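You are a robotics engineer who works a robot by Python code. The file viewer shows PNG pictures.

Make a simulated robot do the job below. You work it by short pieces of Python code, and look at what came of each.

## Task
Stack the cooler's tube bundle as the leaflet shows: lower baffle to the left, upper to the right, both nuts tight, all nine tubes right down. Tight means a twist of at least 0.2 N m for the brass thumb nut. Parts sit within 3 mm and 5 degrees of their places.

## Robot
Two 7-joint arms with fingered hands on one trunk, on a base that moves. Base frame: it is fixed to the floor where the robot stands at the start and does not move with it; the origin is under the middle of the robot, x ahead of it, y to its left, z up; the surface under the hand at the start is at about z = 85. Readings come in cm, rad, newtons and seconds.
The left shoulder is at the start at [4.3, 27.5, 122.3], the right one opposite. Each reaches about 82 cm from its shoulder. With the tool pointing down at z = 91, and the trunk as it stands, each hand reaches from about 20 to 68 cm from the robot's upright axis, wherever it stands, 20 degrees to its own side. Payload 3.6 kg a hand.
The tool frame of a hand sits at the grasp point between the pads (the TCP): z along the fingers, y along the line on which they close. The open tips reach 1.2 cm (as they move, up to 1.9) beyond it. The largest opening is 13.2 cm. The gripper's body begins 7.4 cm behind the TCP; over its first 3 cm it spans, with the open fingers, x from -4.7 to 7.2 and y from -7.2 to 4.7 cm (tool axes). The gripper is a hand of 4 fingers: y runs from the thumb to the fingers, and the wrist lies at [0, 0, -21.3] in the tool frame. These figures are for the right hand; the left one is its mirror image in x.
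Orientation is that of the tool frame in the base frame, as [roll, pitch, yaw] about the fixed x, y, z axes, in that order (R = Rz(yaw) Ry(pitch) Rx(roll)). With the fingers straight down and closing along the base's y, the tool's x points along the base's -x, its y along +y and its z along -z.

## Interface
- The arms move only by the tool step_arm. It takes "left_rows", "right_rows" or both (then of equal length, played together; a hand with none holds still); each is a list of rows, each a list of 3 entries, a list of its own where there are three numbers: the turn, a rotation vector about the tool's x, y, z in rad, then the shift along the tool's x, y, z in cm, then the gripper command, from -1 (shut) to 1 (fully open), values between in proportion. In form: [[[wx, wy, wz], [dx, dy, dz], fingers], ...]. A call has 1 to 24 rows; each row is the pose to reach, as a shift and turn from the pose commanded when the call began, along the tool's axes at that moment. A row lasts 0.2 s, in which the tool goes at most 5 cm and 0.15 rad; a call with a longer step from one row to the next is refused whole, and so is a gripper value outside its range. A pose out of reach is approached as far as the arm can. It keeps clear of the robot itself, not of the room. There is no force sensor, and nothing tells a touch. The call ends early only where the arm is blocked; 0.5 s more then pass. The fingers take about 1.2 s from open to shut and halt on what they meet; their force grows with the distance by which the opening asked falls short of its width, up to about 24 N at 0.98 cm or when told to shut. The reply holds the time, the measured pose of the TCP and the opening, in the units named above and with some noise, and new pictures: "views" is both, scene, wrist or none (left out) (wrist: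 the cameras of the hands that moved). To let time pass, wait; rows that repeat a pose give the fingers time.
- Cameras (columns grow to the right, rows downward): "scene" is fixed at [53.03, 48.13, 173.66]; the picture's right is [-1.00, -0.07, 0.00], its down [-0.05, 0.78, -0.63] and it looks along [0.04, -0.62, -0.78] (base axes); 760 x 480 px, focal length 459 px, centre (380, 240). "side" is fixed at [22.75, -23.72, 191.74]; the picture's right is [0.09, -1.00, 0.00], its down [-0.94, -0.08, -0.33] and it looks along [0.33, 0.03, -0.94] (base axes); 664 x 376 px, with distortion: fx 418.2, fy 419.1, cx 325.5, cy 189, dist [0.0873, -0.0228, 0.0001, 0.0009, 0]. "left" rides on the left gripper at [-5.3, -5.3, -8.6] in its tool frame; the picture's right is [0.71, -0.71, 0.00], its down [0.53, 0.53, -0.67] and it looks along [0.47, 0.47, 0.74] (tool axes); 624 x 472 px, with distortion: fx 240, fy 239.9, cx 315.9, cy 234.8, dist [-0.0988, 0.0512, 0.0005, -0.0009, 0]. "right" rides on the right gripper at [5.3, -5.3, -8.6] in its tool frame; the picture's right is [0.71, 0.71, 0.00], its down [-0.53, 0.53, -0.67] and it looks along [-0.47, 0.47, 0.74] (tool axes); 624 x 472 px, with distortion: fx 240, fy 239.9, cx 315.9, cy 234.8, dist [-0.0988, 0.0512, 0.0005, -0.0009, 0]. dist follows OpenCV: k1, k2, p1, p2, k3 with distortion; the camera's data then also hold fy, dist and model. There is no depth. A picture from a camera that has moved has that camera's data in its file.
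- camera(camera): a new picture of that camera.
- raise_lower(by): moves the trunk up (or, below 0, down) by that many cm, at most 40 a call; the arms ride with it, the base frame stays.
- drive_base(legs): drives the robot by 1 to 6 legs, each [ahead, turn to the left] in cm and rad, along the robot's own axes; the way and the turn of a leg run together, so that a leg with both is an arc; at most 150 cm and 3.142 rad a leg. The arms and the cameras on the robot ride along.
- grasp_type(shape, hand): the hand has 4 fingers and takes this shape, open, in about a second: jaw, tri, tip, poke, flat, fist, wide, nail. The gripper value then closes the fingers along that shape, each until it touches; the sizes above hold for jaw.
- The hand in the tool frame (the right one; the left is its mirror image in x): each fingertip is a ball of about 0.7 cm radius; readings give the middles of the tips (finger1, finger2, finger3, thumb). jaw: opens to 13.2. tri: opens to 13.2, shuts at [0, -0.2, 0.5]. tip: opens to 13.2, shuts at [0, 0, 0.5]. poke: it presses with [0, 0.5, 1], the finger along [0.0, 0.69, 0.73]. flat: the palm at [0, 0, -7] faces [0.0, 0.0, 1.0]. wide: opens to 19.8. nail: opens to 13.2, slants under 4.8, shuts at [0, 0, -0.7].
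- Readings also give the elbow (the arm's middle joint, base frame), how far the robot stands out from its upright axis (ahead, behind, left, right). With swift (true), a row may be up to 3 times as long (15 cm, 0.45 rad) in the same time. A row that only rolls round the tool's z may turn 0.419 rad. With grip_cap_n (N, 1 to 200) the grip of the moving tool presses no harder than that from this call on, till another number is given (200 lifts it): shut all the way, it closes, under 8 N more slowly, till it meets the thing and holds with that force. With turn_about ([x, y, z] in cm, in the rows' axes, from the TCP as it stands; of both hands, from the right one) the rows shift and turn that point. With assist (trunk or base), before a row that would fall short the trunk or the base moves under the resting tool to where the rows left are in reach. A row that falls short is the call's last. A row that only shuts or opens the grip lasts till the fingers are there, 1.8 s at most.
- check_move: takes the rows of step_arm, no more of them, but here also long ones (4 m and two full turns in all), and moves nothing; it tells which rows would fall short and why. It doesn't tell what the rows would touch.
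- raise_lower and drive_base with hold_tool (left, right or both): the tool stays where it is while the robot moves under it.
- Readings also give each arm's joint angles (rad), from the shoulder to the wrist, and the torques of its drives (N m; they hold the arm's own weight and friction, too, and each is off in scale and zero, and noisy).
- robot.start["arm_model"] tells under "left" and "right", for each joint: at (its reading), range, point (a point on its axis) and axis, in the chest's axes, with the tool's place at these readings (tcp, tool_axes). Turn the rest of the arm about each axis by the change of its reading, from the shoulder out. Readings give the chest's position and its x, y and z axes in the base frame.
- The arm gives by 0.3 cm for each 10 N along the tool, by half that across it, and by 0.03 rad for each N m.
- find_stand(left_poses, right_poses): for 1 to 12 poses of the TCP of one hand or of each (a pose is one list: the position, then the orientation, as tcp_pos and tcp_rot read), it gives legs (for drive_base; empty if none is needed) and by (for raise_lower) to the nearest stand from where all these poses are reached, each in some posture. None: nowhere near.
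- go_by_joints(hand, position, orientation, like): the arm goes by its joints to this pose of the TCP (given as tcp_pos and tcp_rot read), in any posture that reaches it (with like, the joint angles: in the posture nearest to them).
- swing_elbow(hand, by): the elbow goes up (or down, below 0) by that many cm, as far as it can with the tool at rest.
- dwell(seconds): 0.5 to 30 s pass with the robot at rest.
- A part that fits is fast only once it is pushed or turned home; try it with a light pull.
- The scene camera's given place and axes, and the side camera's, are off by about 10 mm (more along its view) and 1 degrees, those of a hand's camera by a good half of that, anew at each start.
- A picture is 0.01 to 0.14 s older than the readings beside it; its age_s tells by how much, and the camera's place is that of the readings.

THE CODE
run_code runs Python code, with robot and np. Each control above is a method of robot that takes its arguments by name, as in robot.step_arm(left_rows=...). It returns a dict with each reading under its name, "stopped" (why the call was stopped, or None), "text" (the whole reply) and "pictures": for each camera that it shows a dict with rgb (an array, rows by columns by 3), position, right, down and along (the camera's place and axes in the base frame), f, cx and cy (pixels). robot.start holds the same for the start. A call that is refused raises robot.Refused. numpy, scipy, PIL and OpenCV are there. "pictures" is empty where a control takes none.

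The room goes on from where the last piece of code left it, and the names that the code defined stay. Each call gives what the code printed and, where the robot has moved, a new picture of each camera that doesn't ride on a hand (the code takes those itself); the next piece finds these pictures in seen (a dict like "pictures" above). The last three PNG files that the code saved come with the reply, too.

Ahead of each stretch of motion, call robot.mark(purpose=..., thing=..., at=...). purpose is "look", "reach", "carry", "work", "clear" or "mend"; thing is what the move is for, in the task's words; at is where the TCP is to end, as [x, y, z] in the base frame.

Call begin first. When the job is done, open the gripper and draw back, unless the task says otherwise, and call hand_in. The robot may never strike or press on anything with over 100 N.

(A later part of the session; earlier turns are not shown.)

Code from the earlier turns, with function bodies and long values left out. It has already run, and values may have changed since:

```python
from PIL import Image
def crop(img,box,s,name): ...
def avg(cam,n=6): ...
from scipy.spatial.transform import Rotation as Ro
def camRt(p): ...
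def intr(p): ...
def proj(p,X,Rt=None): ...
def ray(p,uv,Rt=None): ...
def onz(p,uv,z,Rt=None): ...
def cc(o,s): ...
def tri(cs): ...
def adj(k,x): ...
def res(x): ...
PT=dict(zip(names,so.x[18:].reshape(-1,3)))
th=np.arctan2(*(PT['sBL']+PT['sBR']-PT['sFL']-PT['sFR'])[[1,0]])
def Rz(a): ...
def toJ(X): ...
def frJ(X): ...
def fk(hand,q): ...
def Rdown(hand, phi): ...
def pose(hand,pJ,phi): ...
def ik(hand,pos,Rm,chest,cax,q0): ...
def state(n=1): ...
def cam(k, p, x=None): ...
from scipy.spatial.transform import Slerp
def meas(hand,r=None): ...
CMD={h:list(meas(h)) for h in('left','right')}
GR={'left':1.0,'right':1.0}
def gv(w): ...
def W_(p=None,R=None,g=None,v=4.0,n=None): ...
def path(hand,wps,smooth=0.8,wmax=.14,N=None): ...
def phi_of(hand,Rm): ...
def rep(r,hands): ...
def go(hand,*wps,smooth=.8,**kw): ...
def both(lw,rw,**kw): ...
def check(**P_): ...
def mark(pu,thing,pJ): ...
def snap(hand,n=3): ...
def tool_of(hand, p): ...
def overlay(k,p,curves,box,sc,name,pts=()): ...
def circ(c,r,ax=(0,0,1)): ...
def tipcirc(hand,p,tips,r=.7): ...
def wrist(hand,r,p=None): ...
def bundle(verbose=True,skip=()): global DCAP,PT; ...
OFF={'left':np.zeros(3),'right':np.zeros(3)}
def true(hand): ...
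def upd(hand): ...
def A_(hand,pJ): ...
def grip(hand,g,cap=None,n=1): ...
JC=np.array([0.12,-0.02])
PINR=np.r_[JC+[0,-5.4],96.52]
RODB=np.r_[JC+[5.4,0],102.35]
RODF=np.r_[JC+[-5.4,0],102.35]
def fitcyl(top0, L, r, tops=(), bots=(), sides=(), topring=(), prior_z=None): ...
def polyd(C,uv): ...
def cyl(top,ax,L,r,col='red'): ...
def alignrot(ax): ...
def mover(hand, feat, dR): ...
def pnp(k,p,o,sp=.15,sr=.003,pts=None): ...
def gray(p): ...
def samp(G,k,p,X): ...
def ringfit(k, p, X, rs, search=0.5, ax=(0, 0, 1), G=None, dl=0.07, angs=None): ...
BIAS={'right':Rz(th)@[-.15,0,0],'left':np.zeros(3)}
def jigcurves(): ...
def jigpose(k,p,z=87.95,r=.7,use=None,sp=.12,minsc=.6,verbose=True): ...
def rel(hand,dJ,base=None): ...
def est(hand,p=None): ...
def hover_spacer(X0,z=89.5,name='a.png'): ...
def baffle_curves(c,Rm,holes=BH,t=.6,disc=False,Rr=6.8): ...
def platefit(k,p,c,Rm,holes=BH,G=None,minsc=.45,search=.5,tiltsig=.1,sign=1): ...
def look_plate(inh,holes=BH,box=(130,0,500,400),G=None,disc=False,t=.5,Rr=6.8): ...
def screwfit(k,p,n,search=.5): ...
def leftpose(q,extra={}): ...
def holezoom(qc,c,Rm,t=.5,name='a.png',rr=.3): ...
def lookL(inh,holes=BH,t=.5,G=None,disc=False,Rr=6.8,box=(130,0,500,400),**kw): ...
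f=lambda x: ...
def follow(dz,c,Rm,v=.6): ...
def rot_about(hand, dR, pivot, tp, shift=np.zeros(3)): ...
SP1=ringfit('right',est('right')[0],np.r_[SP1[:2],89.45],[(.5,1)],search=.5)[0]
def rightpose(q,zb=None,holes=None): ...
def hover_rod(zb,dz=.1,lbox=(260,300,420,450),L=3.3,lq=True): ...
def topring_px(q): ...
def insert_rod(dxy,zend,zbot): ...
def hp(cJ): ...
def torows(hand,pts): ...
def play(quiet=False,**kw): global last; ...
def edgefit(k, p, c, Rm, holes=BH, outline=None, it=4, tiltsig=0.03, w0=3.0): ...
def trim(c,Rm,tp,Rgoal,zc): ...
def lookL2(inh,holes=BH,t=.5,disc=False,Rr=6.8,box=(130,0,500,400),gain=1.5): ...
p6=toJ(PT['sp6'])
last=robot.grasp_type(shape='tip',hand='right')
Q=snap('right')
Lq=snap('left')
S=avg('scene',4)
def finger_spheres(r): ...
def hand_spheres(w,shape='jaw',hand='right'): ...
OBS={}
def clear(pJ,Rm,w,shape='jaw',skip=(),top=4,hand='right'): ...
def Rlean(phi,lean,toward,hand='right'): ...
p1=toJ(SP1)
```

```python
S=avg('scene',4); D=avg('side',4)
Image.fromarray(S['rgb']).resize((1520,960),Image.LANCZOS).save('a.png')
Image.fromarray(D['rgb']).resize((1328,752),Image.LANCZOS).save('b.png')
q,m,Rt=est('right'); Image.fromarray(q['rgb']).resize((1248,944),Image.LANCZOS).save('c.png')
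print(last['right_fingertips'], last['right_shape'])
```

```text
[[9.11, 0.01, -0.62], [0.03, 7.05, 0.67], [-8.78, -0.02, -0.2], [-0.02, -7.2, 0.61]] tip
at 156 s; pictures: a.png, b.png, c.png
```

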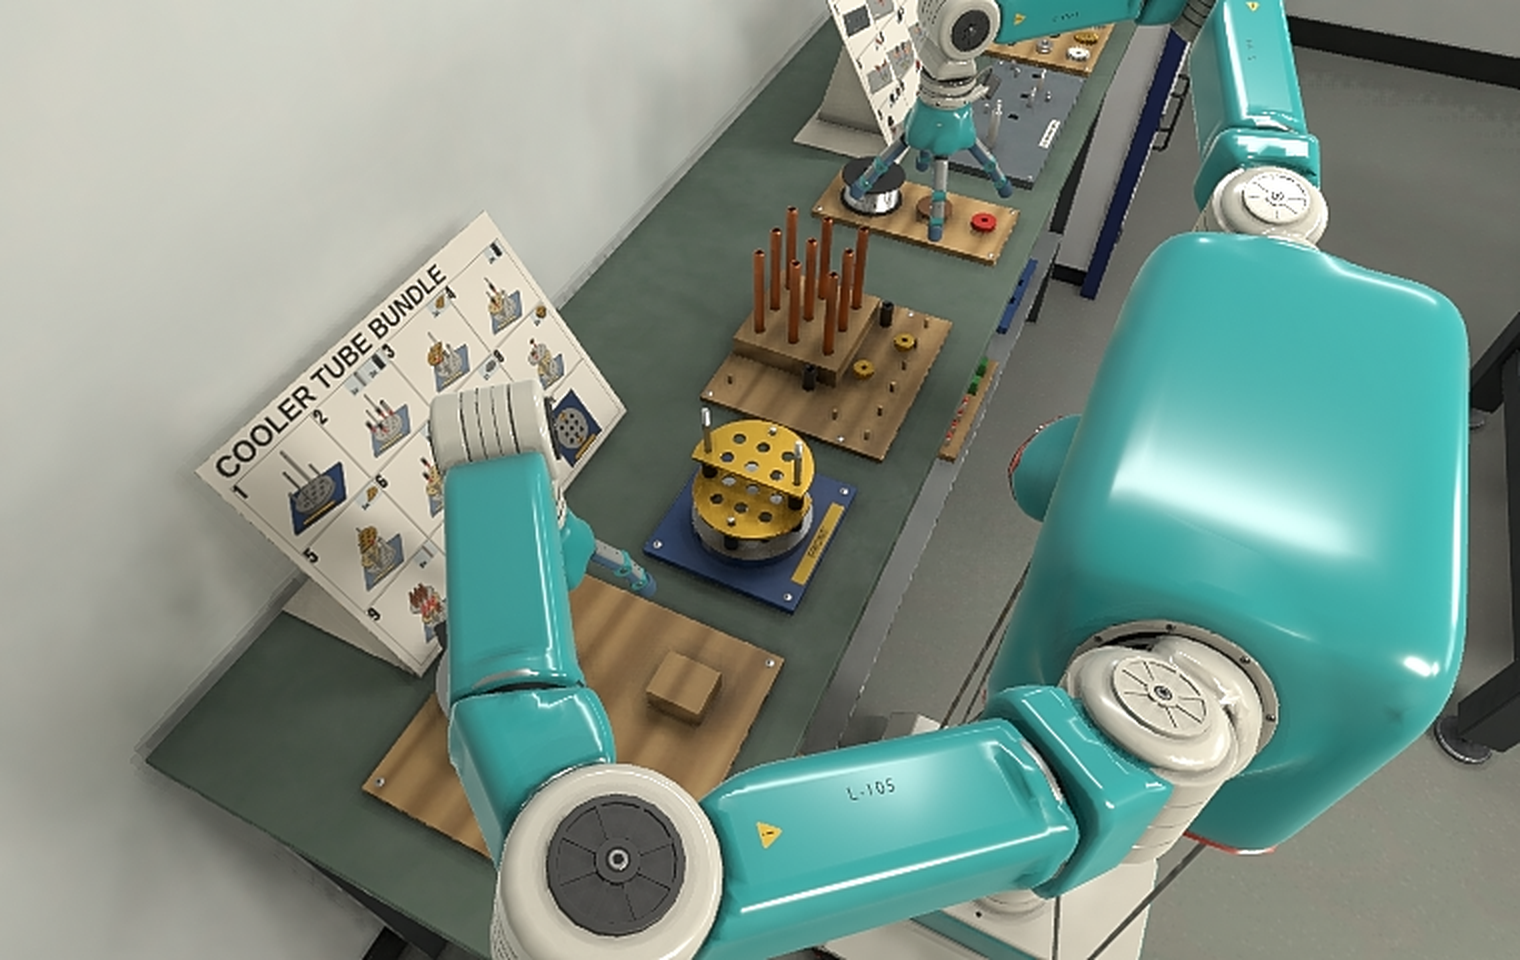

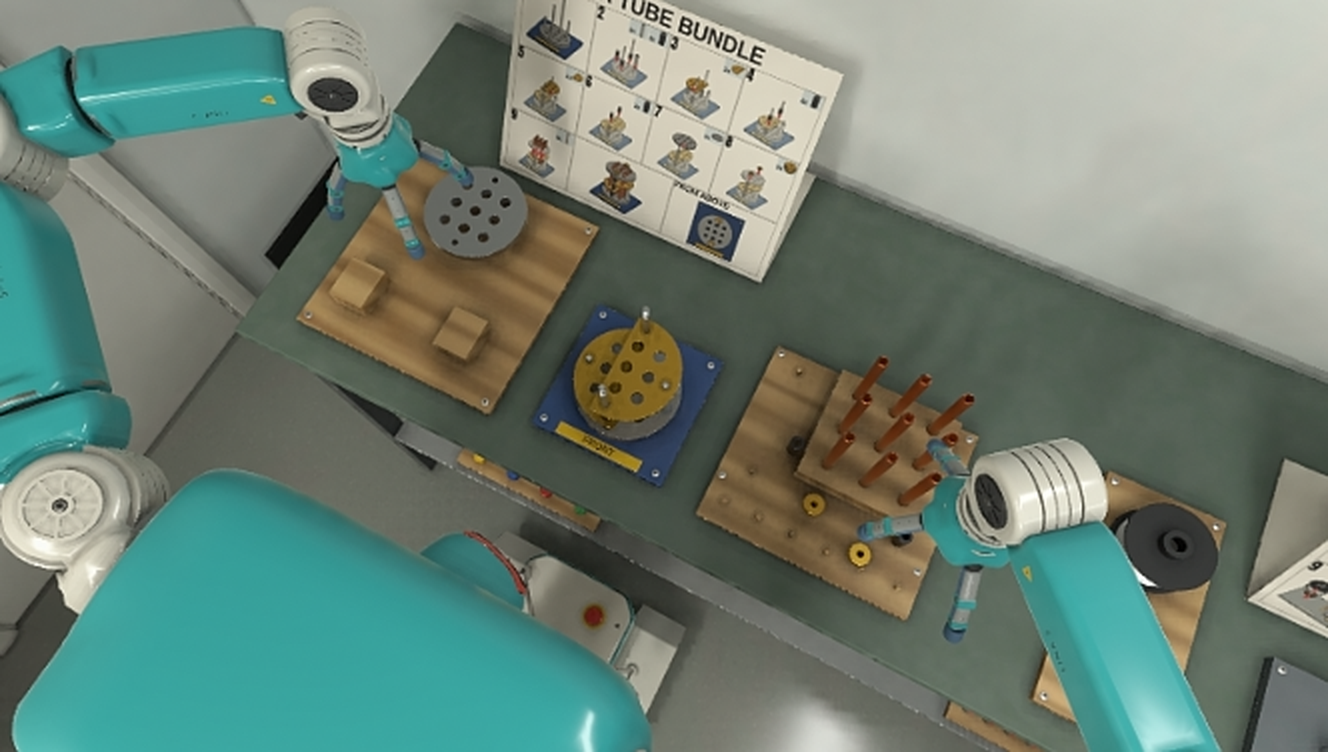

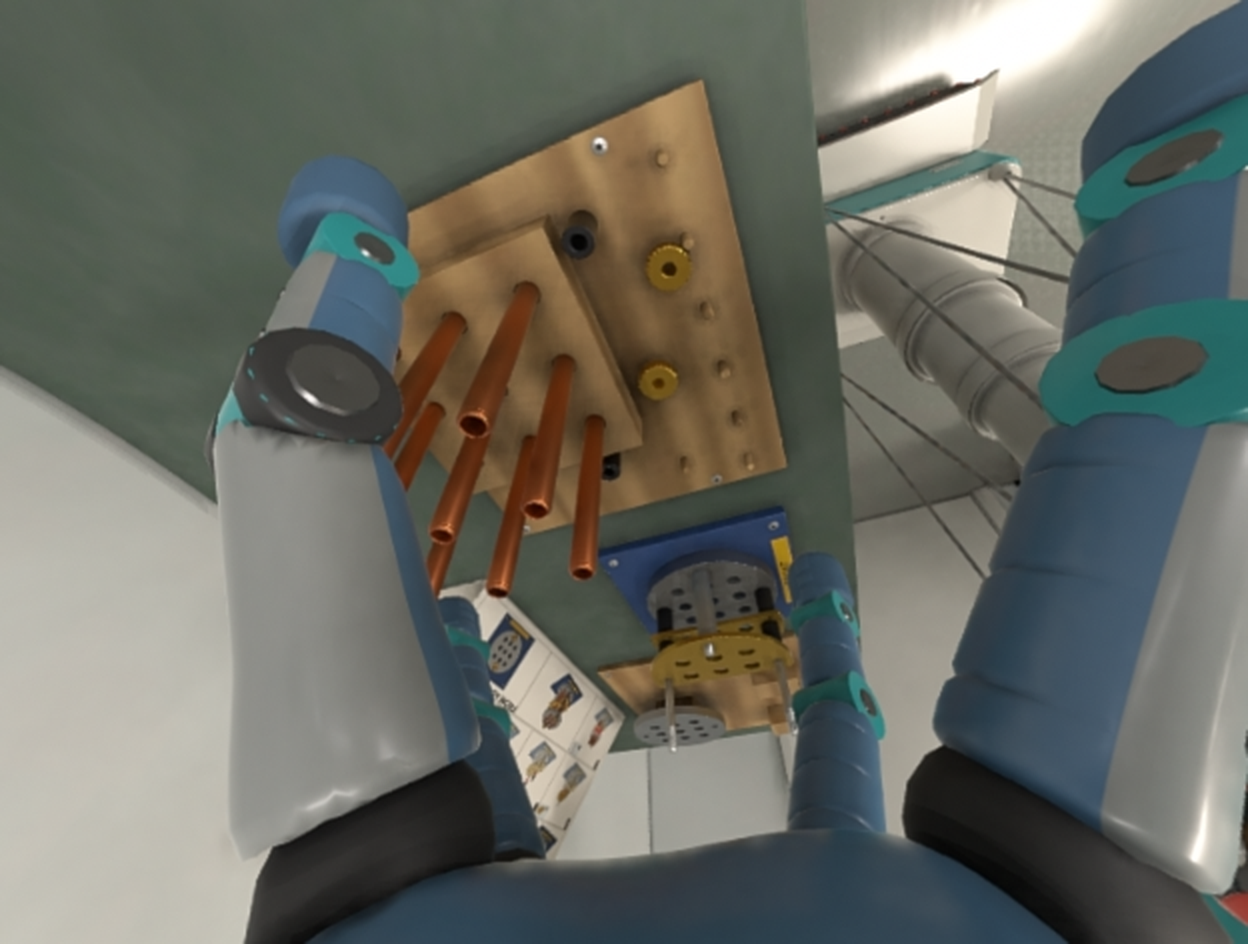

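```python
SP6=np.array([OBS['sp6'][1],OBS['sp6'][2]]); print(SP6,SP1 if 'SP1' in globals() else None)
X,s_=ringfit('right',q,frJ([SP6[0],SP6[1],89.45]),[(.5,1)],search=.7); print('sp6',toJ(X),s_)
for dl in(-4,-8,-12,-16,-20):
  for lean in(10,14,18):
    Rm=Rlean(dl+225,lean,dl+180)
    print(dl,lean,clear([SP6[0],SP6[1],89.2],Rm,2.8,'tip',skip=('sp6',)))
```

```text
[ -1.85 -38.72] [ 50.95 -38.43  89.45]
sp6 [ -1.81 -38.67  89.45] 0.718911810265003
-4 10 [(0.45, 't02', 'f-x'), (0.58, 'block', 'f+y'), (0.97, 't12', 'f-x'), (1.9, 'tray', 'f+y')]
-4 14 [(0.43, 't02', 'f-x'), (0.55, 'block', 'f+y'), (0.99, 't12', 'f-x'), (1.46, 'tray', 'f+x')]
-4 18 [(0.44, 't02', 'f-x'), (0.52, 'block', 'f+y'), (0.93, 'tray', 'f+x'), (1.02, 't12', 'f-x')]
-8 10 [(0.41, 'block', 'f+y'), (0.48, 't02', 'palm'), (1.56, 't12', 'f-x'), (1.9, 'tray', 'f+y')]
-8 14 [(0.41, 'block', 'f+y'), (0.7, 't02', 'f-x'), (1.42, 'tray', 'f+x'), (1.58, 't12', 'f-x')]
-8 18 [(0.38, 'block', 'f+y'), (0.72, 't02', 'f-x'), (0.87, 'tray', 'f+x'), (1.29, 'table', 'f+x')]
-12 10 [(0.24, 'block', 'f+y'), (0.49, 't02', 'palm'), (1.9, 'tray', 'f+y'), (2.13, 't12', 'f-x')]
-12 14 [(0.25, 'block', 'f+y'), (0.95, 't02', 'palm'), (1.34, 'tray', 'f+x'), (1.95, 'table', 'f+x')]
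-12 18 [(0.24, 'block', 'f+y'), (0.78, 'tray', 'f+x'), (0.97, 't02', 'f-x'), (1.29, 'table', 'f+x')]
-16 10 [(0.07, 'block', 'f+y'), (0.42, 't02', 'palm'), (1.86, 'tray', 'f+x'), (2.35, 't01', 'f+y')]
-16 14 [(0.08, 'block', 'f+y'), (0.93, 't02', 'palm'), (1.25, 'tray', 'f+x'), (1.95, 'table', 'f+x')]
-16 18 [(0.08, 'block', 'f+y'), (0.66, 'tray', 'f+x'), (1.2, 't02', 'f-x'), (1.29, 'table', 'f+x')]
-20 10 [(-0.09, 'block', 'f+y'), (0.34, 't02', 'palm'), (1.77, 'tray', 'f+x'), (2.1, 't01', 'f+y')]
-20 14 [(-0.09, 'block', 'f+y'), (0.83, 't02', 'palm'), (1.14, 'tray', 'f+x'), (1.95, 'table', 'f+x')]
-20 18 [(-0.08, 'block', 'f+y'), (0.53, 'tray', 'f+x'), (1.29, 'table', 'f+x'), (1.36, 't02', 'palm')]
at 156 s; pictures: none, as the robot has not moved
```

```python
def pathclear(hand,pts,shape,skip=(),n=3,verbose=True):
    prev=(CMD[hand][0],CMD[hand][1],GR[hand]); worst=[]
    for i,(p,R_,g) in enumerate(pts):
        sl=Slerp([0,1],Ro.from_matrix([prev[1],R_])); b=[]
        for t in np.linspace(0,1,n+1)[1:]:
            pp=toJ(prev[0]+(p-prev[0])*t+OFF[hand]); w=(prev[2]+(g-prev[2])*t+1)*6.6
            b.append(clear(pp,sl(t).as_matrix(),w,shape,skip,top=1,hand=hand)[0])
        worst.append(min(b)); prev=(p,R_,g)
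    if verbose: print([ (w[0],w[1],w[2]) for w in worst])
    return min(worst)
dl=-7; R6=Rlean(dl+225,14,dl+180); zt=(Rz(th).T@R6)[:,2]; print(zt)
G6=np.array([-1.83,-38.70,89.2])
wps=[W_(A_('right',G6-zt*14),R6,gv(2.9),n=4),W_(A_('right',G6-zt*2.6),v=3)]
P_=path('right',wps); print(len(P_),pathclear('right',P_,'tip')); check(right=P_)
```

```text
[ 0.24 -0.03 -0.97]
[(6.57, 't02', 'f-x'), (5.88, 't02', 'f-x'), (5.16, 't02', 'f-x'), (4.56, 't02', 'f-x'), (3.91, 't02', 'f-x'), (2.65, 't02', 'f-x'), (1.16, 't02', 'f-x'), (0.61, 't02', 'f-x'), (0.61, 't02', 'f-x'), (0.61, 't02', 'f-x')]
10 (0.61, 't02', 'f-x')
every row is in reach
right fingertips at the last pose, as now bent (base frame): [[32.2, -46.9, 90.2], [43.6, -45.1, 91.2], [47.4, -55.4, 94.2], [36.7, -57.6, 91.2]]
at 156 s; pictures: scene, side
```

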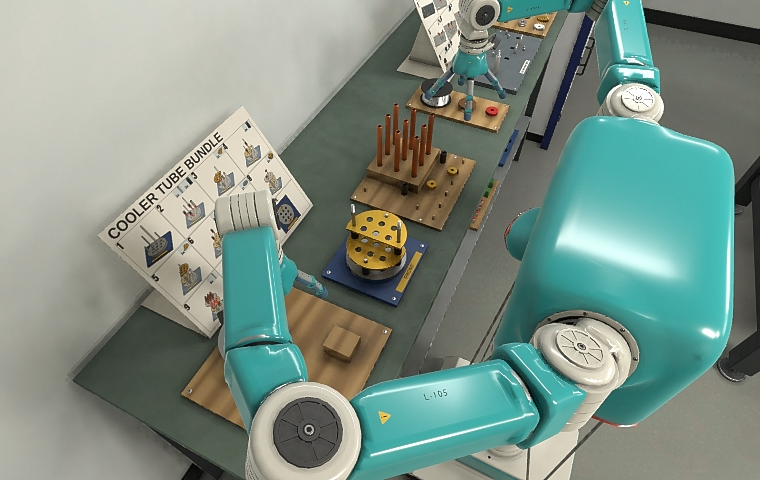

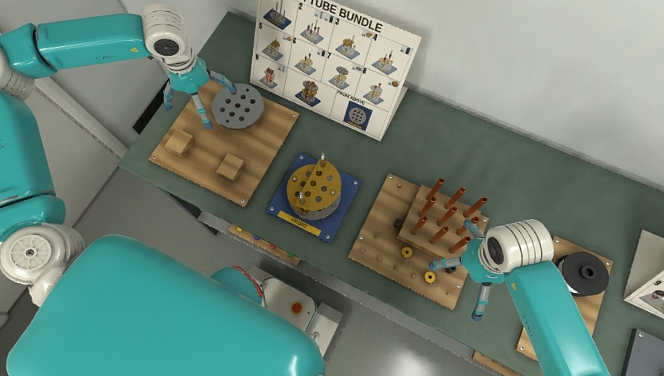

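```python
mark('reach','short spacer 6',G6)
wps=[W_(A_('right',G6-zt*14),R6,gv(2.9),n=5),W_(A_('right',G6-zt*2.6),v=3)]
go('right',*wps)
print(last['right_fingertips'])
X,m,s_=hover_spacer(frJ([SP6[0],SP6[1],89.45]),89.45)
q=snap('right'); Image.fromarray(q['rgb']).resize((1248,944),Image.LANCZOS).save('b.png')
```

```text
right t 158.9 J [ -2.5  -38.55  91.72] phi -141.0 err [-0.13  0.07 -0.08] [-0.24  0.16  0.07] w 2.98 q [1.325, 1.553, -1.648, 2.133, -1.859, 0.984, 2.653] elb [-27. -55. 125.]
[[9.49, -0.04, -0.77], [-0.04, 1.57, 0.27], [-9.48, -0.08, -0.77], [0.03, -2.06, 0.31]]
spacer [ -1.82 -38.63  89.45] 0.75 hand [ -2.54 -38.6   91.67]
at 159 s; pictures: scene, side, a.png, b.png
```

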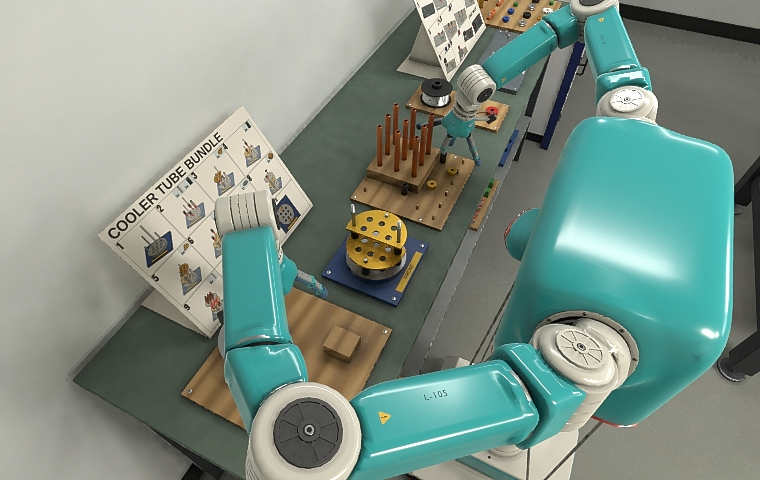

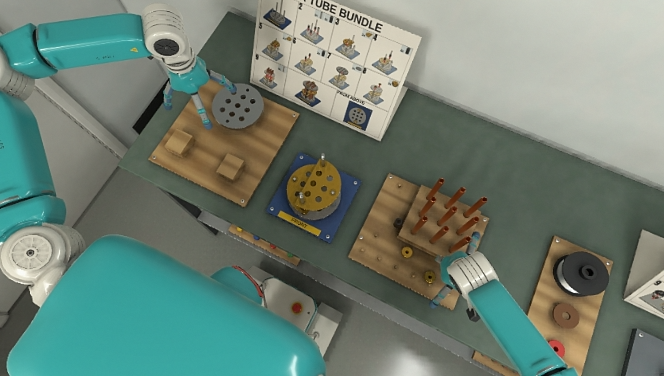

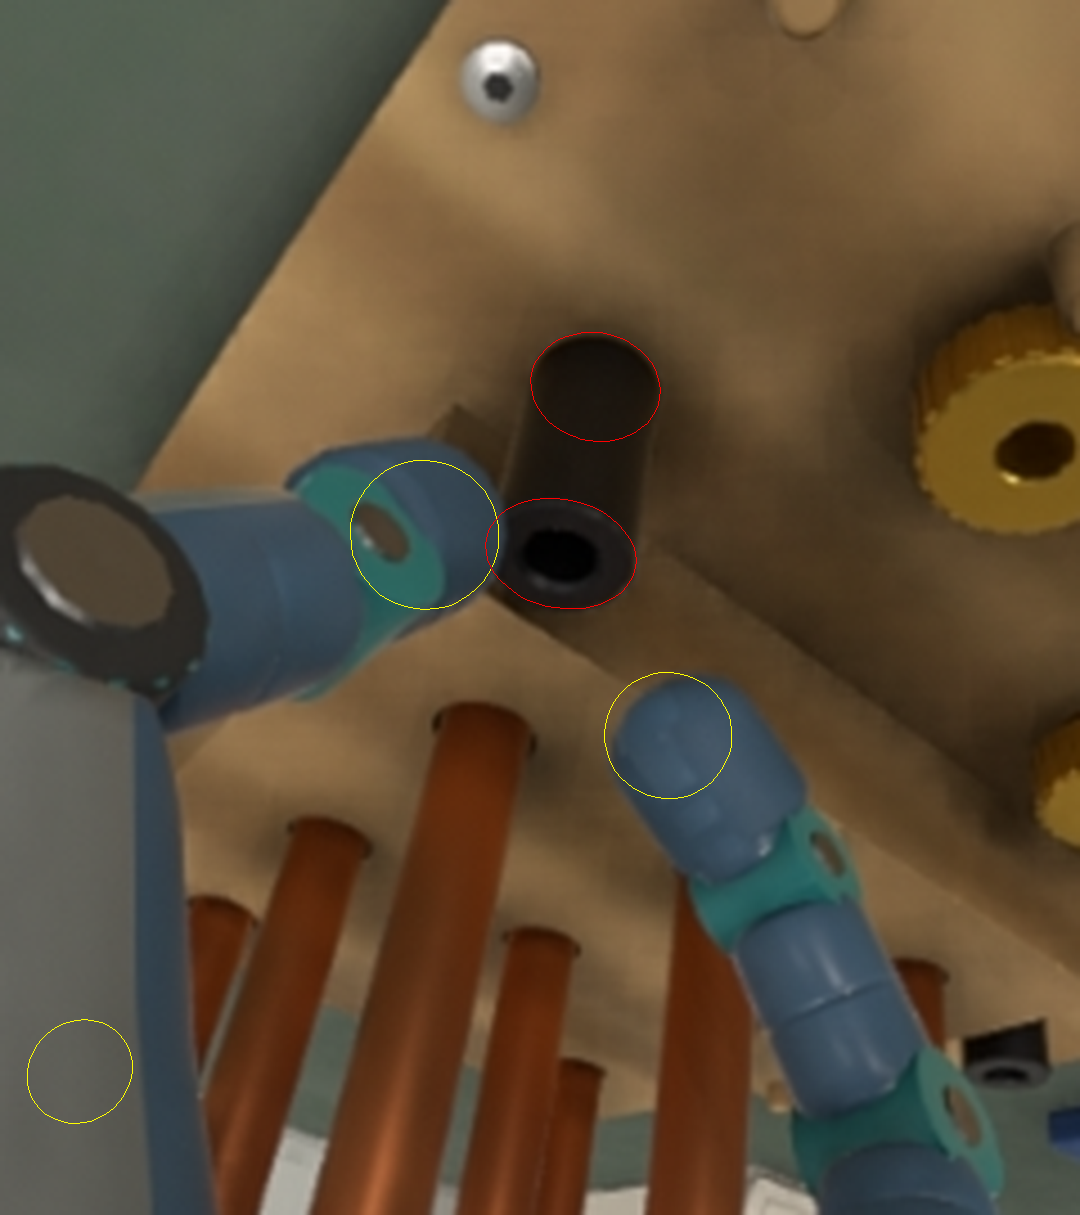

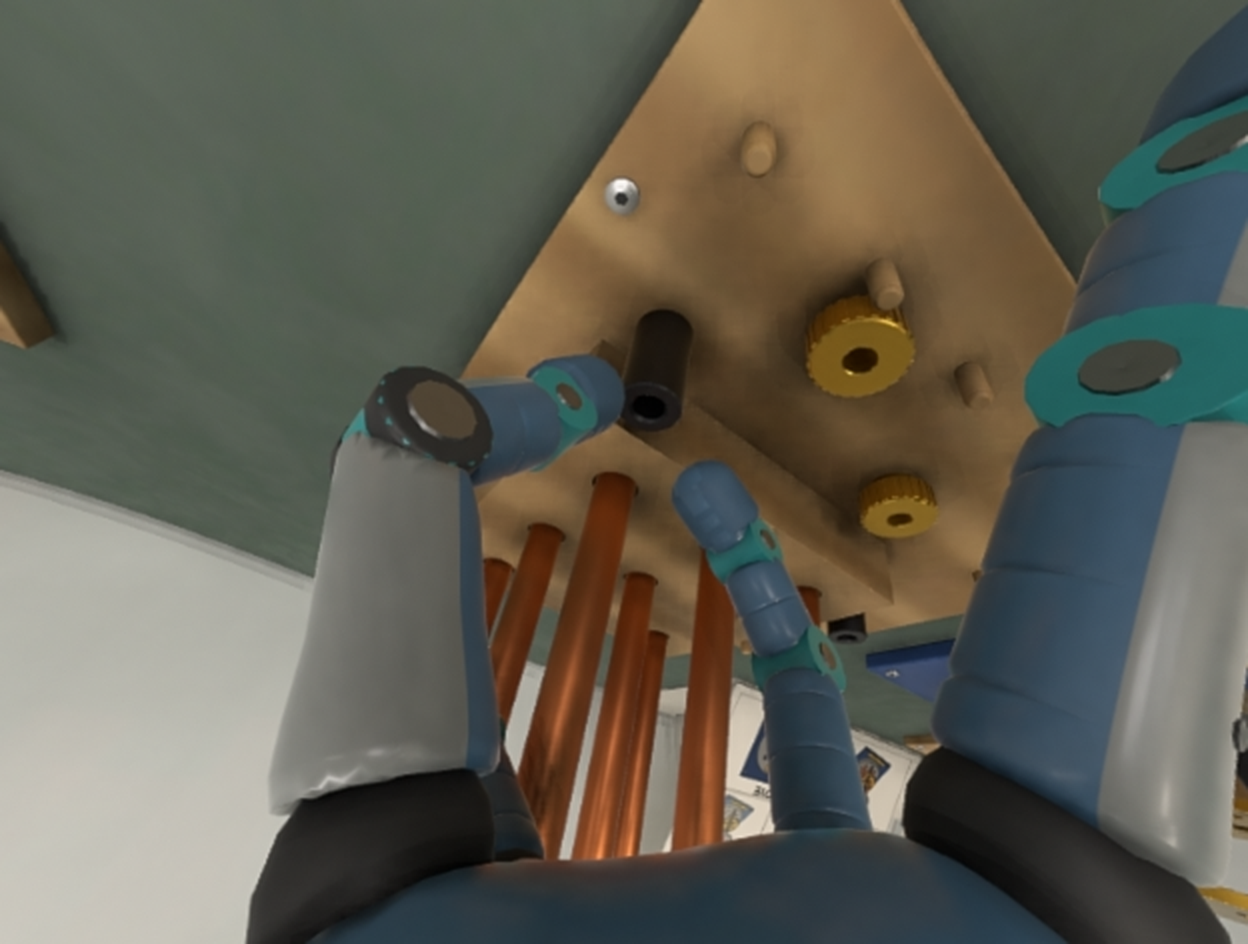

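```python
for i in range(4):
    r=robot.camera(camera='right'); print(r.get('right_fingertips'),r.get('right_gripper_width'),r.get('time'))
print(r['text'])
```

```text
None None None
None None None
None None None
None None None
taken
at 159 s; pictures: none, as the robot has not moved
```

```python
import re,ast
def tipsnow(hand,n=3):
    out=[]
    for i in range(n):
        t=robot.check_move(**{hand+'_rows':[[[0,0,0],[0,0,0],GR[hand]]]})['text']
        a=np.array(ast.literal_eval(re.search(r'\(base frame\): (\[\[.*?\]\])',t).group(1))); out.append(a)
    a=np.mean(out,0); return (a-CMD[hand][0])@CMD[hand][1]
print(tipsnow('right').round(2))
print(last['text'])
q,m,Rt=est('right',snap('right',6))
overlay('right',q,tipcirc('right',q,[[0,2.05,.3],[0,-2.05,.3]]),(240,150,420,330),6,'a.png')
```

```text
[[ 9.52 -0.01 -0.83]
 [ 0.01  1.6   0.31]
 [-9.33 -0.04 -0.76]
 [ 0.02 -1.93  0.41]]
time: 158.9
left_tcp_pos: [70.88, 10.17, 108.27]
left_tcp_rot: [3.138, -0.005, -1.171]
left_gripper_width: 13.08
left_shape: jaw
left_fingertips: [[-7.37, 0.0, 0.43], [-0.02, 7.25, 0.55], [7.33, -0.02, 0.56], [-0.02, -7.35, 0.46]]
left_joint angles: [1.644, 1.23, -1.395, 1.77, -1.295, 1.548, 1.667]
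left_joint torques: [13.04, 2.44, 8.26, -1.56, -0.05, -0.03, 0.03]
left_elbow: [59.23, 36.76, 129.29]
right_tcp_pos: [39.97, -51.15, 91.72]
right_tcp_rot: [-3.137, 0.242, 2.638]
right_gripper_width: 2.98
right_shape: tip
right_fingertips: [[9.49, -0.04, -0.77], [-0.04, 1.57, 0.27], [-9.48, -0.08, -0.77], [0.03, -2.06, 0.31]]
right_joint angles: [1.325, 1.553, -1.648, 2.133, -1.859, 0.984, 2.653]
right_joint torques: [8.72, 5.21, 4.67, -0.23, -0.12, 0.02, 0.01]
right_elbow: [11.3, -57.52, 125.27]
right joints allow a turn about the tool's z of: [0.349, -5.76]
trunk travel left (down, up): [-46.4, 21.2]
robot x, y, heading: [17.07, 0.66, -0.388]
stands out: [52.3, 25.9, 56.5, 63.8]
chest position: [17.71, 0.9, 118.91]
chest axes: [[0.9251, -0.3793, -0.0179], [0.3794, 0.9252, -0.0001], [0.0166, -0.0067, 0.9998]]
at 159 s; pictures: scene, side, a.png
```

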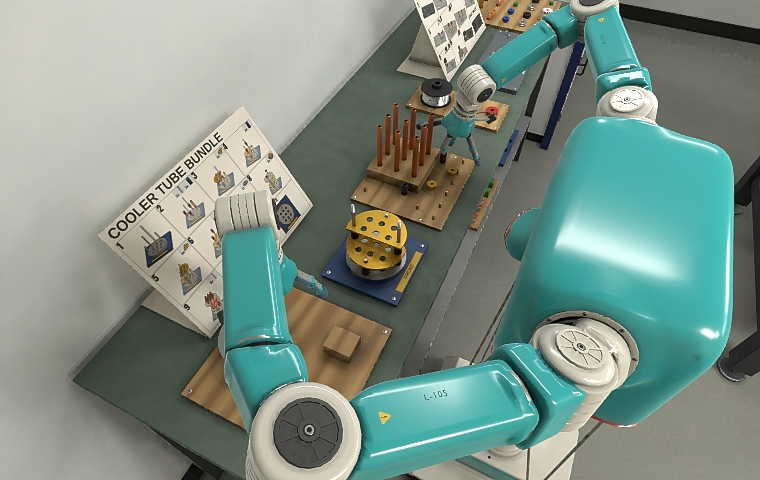

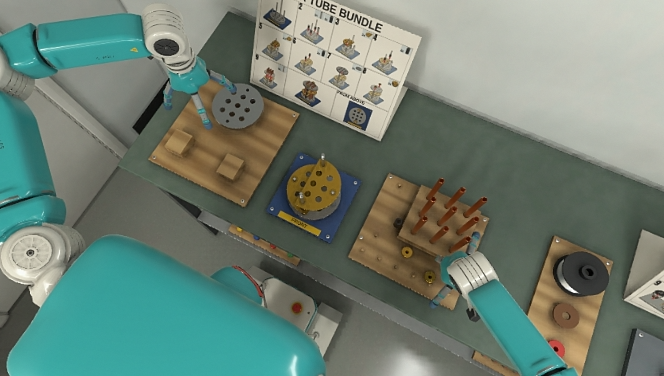

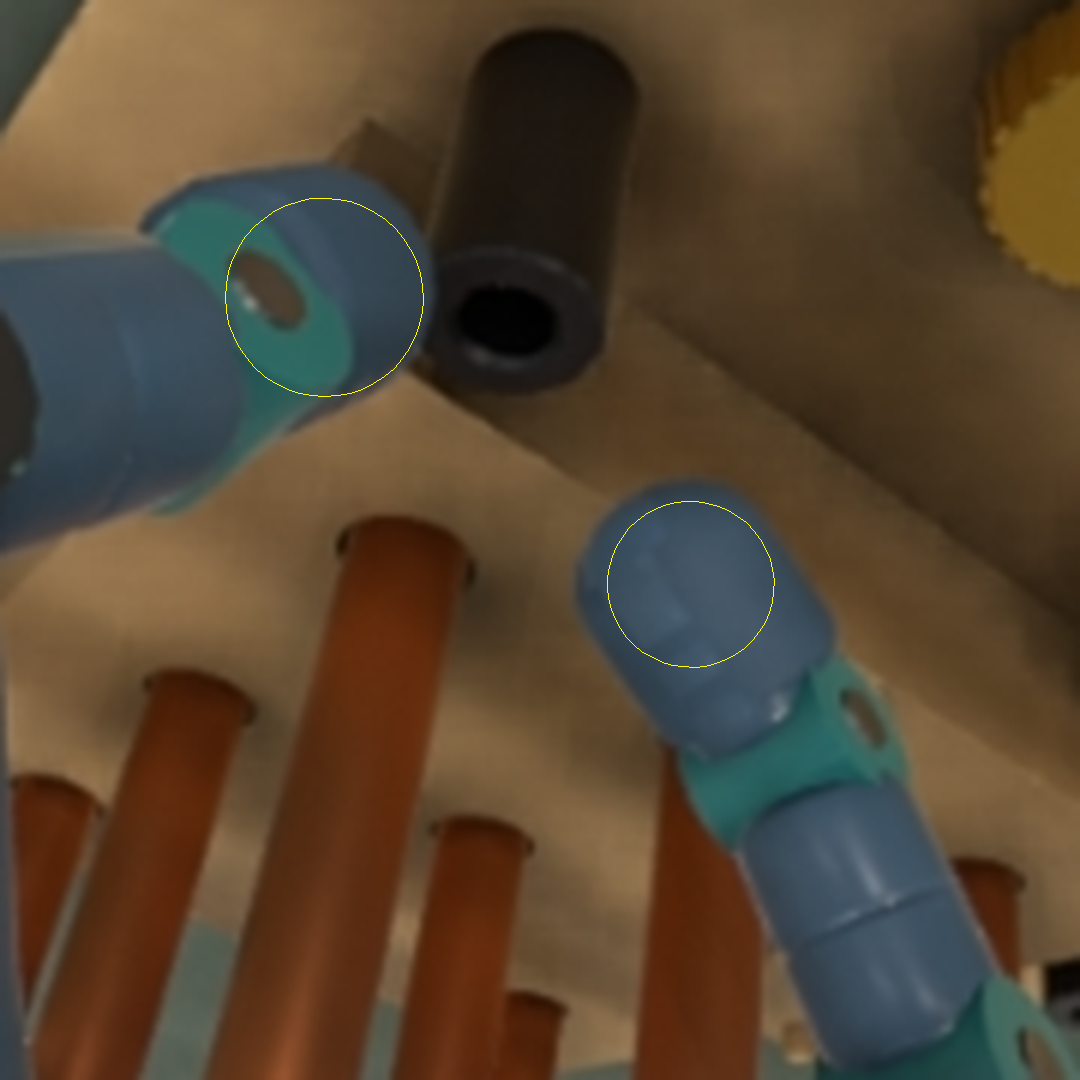

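```python
yt=(Rz(th).T@R6)[:,1]
tgt=np.array([-1.82,-38.63,88.75])-.42*zt+.08*yt
d=tgt-toJ(m); print(tgt,d,clear(tgt,R6,3.3,'tip',skip=('sp6',)))
go('right',W_(rel('right',d*.4),g=gv(3.3),n=1.5),W_(rel('right',d),v=1.2))
print(last['right_fingertips'])
q,m,Rt=est('right'); X,s_=ringfit('right',q,frJ([-1.82,-38.63,89.45]),[(.5,1)],search=.5); print('spacer',toJ(X),s_,'hand',toJ(m),'tool',Rt.T@(X-m))
overlay('right',q,tipcirc('right',q,last['right_fingertips'])+cyl(X,[0,0,1],3.35,.9),(220,130,420,330),5,'a.png')
```

```text
[ -1.91 -38.54  89.16] [ 0.63  0.06 -2.52] [(0.46, 't02', 'f-x'), (0.48, 'block', 'f+y'), (1.28, 't12', 'f-x'), (1.44, 'tray', 'f+x')]
right t 160.3 J [ -1.81 -38.62  89.35] phi -141.0 err [-0.06 -0.06  0.06] [-0.24  0.16  0.07] w 3.32 q [1.276, 1.504, -1.656, 2.086, -1.908, 0.948, 2.672] elb [-26. -55. 124.]
[[9.61, -0.07, -0.94], [0.03, 2.33, 0.52], [-9.67, -0.03, -0.92], [0.02, -2.3, 0.59]]
spacer [ -1.78 -38.68  89.45] 0.6874337016586668 hand [ -1.86 -38.61  89.25] tool [-0.13 -0.06 -0.17]
at 160 s; pictures: scene, side, a.png
```

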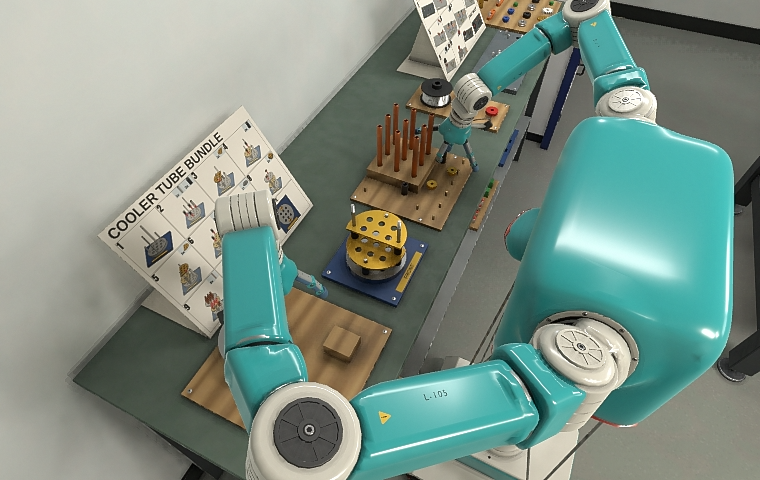

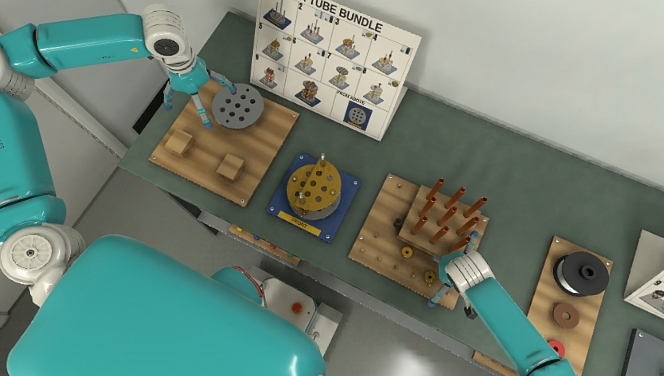

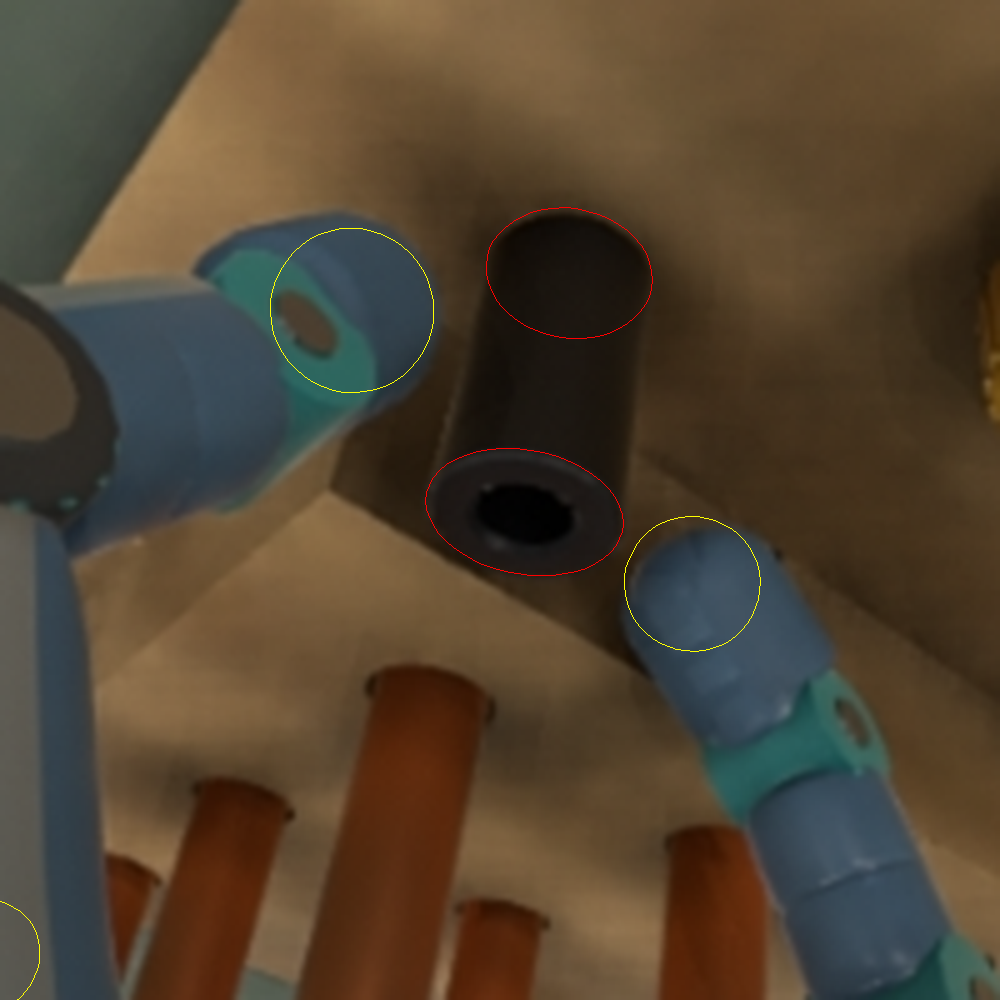

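```python
go('right',W_(g=gv(2.0),n=1),W_(g=gv(1.25),n=2),smooth=.3)
print(last['right_fingertips'])
q,m,Rt=est('right'); X,s_=ringfit('right',q,frJ([-1.82,-38.63,89.45]),[(.5,1)],search=.5); print('spacer',toJ(X),s_,'hand',toJ(m),'tool',Rt.T@(X-m))
overlay('right',q,tipcirc('right',q,last['right_fingertips'])+cyl(X,[0,0,1],3.35,.9),(220,130,420,330),5,'a.png')
```

```text
right t 162.5 J [ -1.82 -38.63  89.38] phi -141.0 err [-0.08 -0.07  0.09] [-0.24  0.16  0.07] w 1.97 q [1.278, 1.506, -1.656, 2.087, -1.908, 0.948, 2.672] elb [-26. -55. 124.]
[[8.19, -0.03, 0.16], [-0.03, 1.27, 0.29], [-7.78, -0.01, 0.2], [0.06, -1.37, 0.46]]
spacer [ -1.85 -38.71  89.45] 0.7017853463991085 hand [ -1.87 -38.62  89.27] tool [-0.07 -0.09 -0.17]
at 163 s; pictures: scene, side, a.png
```

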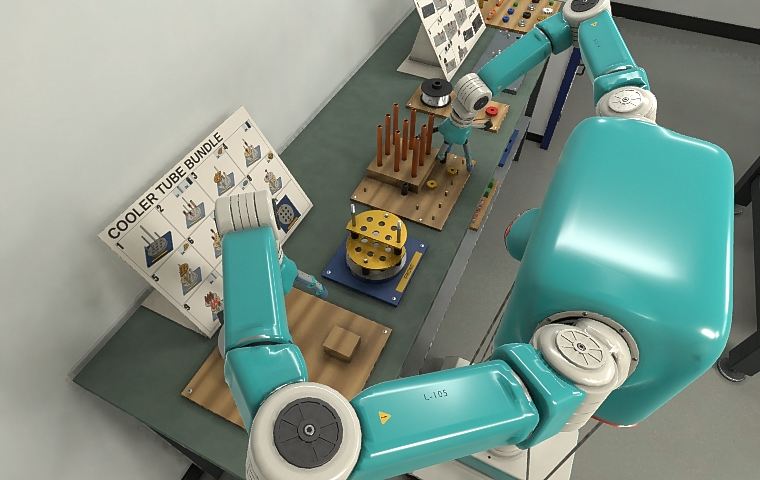

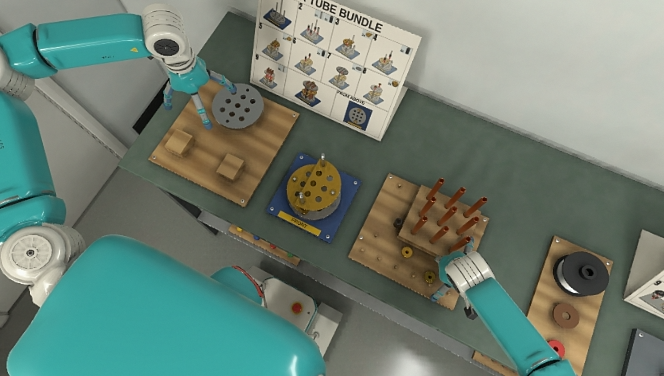

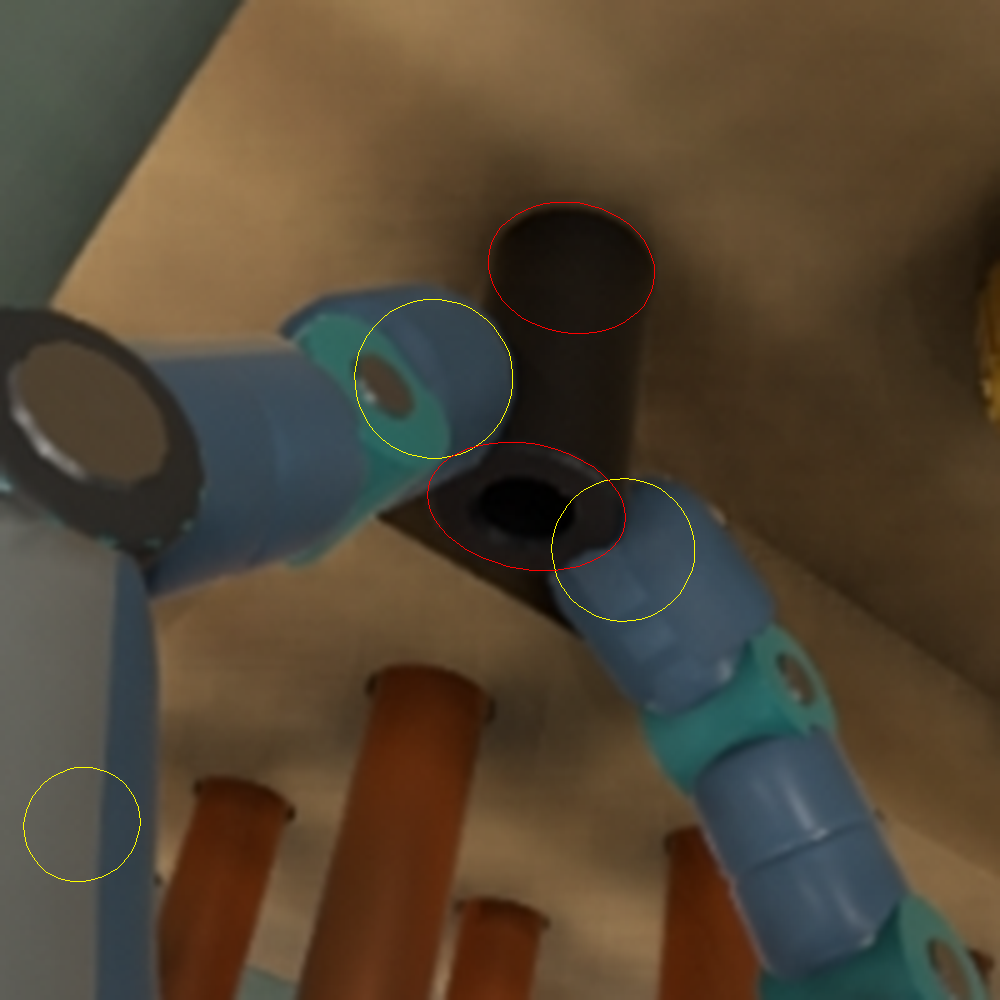

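```python
print(tipsnow('right').round(2))
q=snap('right'); Image.fromarray(q['rgb']).resize((1248,944),Image.LANCZOS).save('b.png')
S=avg('scene',4); crop(S['rgb'],(390,100,510,210),8,'c.png')
```

```text
[[ 8.17  0.03  0.22]
 [ 0.02  1.22  0.29]
 [-7.74  0.02  0.27]
 [-0.02 -1.37  0.4 ]]
at 163 s; pictures: scene, side, b.png, c.png
```

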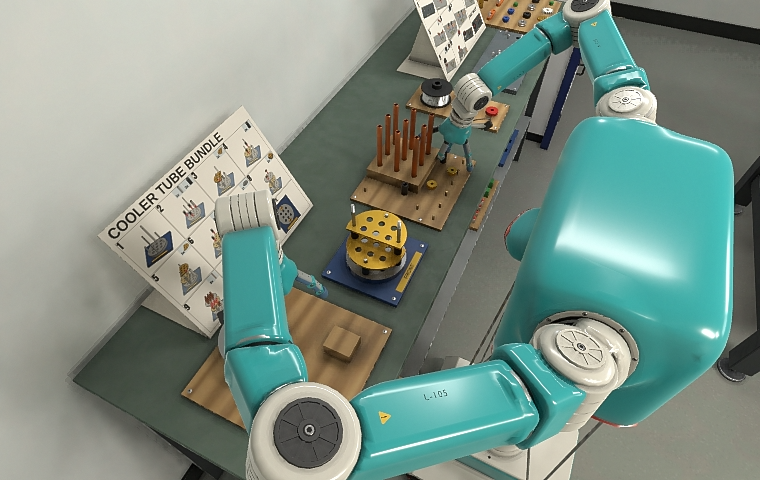

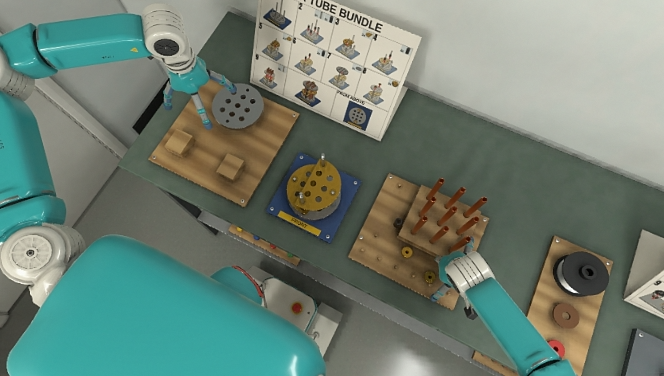

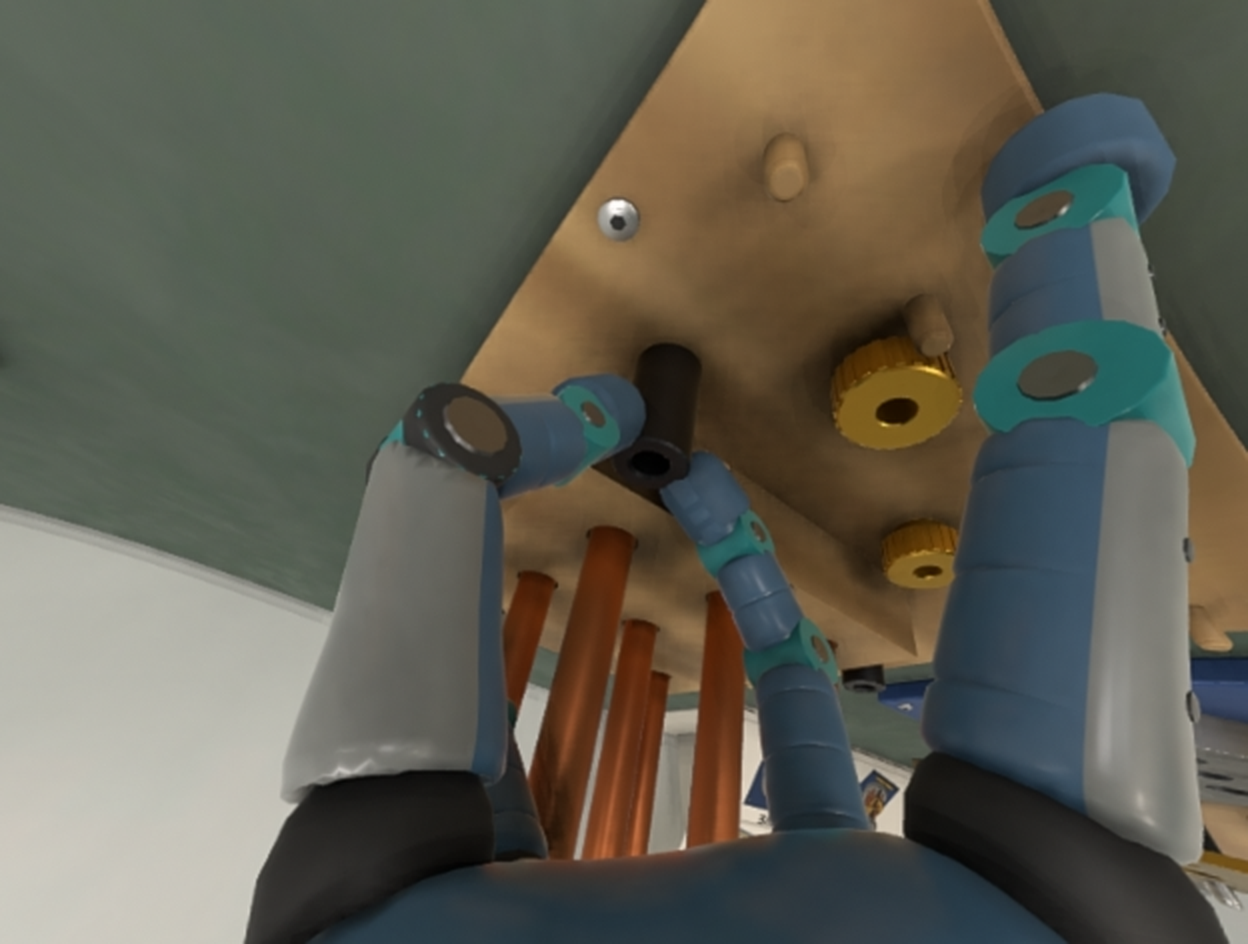

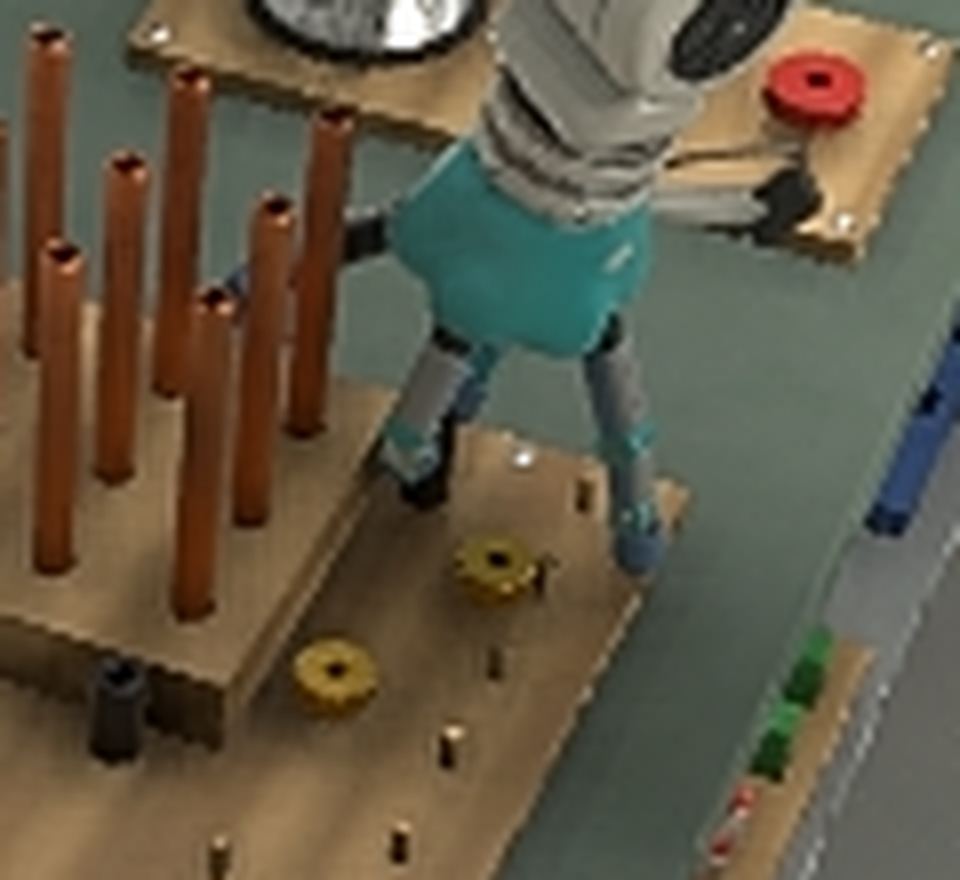

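```python
R6b=Rlean(-70,14,-70-45)
H=np.array([RODF[0],RODF[1],106.15])-np.array([.04,0,0])@Rz(np.radians(72)).T
mark('carry','short spacer 6 to the front rod',[RODF[0],RODF[1],98.9])
g0=toJ(CMD['right'][0]+OFF['right'])
wps=[W_(rel('right',[-.15,0,1.2]),v=.9),W_(A_('right',g0-zt*15+[0,0,.8]),v=3.5),W_(A_('right',[H[0],-8,107.6]),R6b),W_(A_('right',H+[0,0,.9]),v=3),W_(A_('right',H),v=.8)]
P_=path('right',wps); print(len(P_),pathclear('right',P_,'tip',skip=('sp6',))); check(right=P_)
```

```text
[(0.48, 't02', 'f-x'), (0.48, 't02', 'f-x'), (0.49, 't02', 'f-x'), (0.49, 't02', 'f-x'), (1.06, 't02', 'f-x'), (2.8, 't02', 'f-x'), (4.52, 't02', 'f-x'), (5.81, 't01', 'f-x'), (6.14, 't01', 'f-x'), (6.37, 't00', 'f-x'), (6.65, 't00', 'f-y'), (7.37, 't00', 'f-y'), (9.12, 't00', 'f-y'), (9.93, 'rodF', 'f-x'), (8.51, 'rodF', 'f-x'), (6.3, 'rodF', 'f+y'), (4.34, 'rodF', 'f+y'), (3.47, 'rodF', 'f+y'), (2.97, 'rodF', 'f+y'), (2.71, 'rodF', 'f+y')]
20 (0.48, 't02', 'f-x')
every row is in reach
right fingertips at the last pose, as now bent (base frame): [[46.1, -19.8, 104.1], [51.1, -13.5, 105.9], [57.4, -9.2, 107.8], [52.9, -15.4, 105.8]]
at 163 s; pictures: scene, side
```

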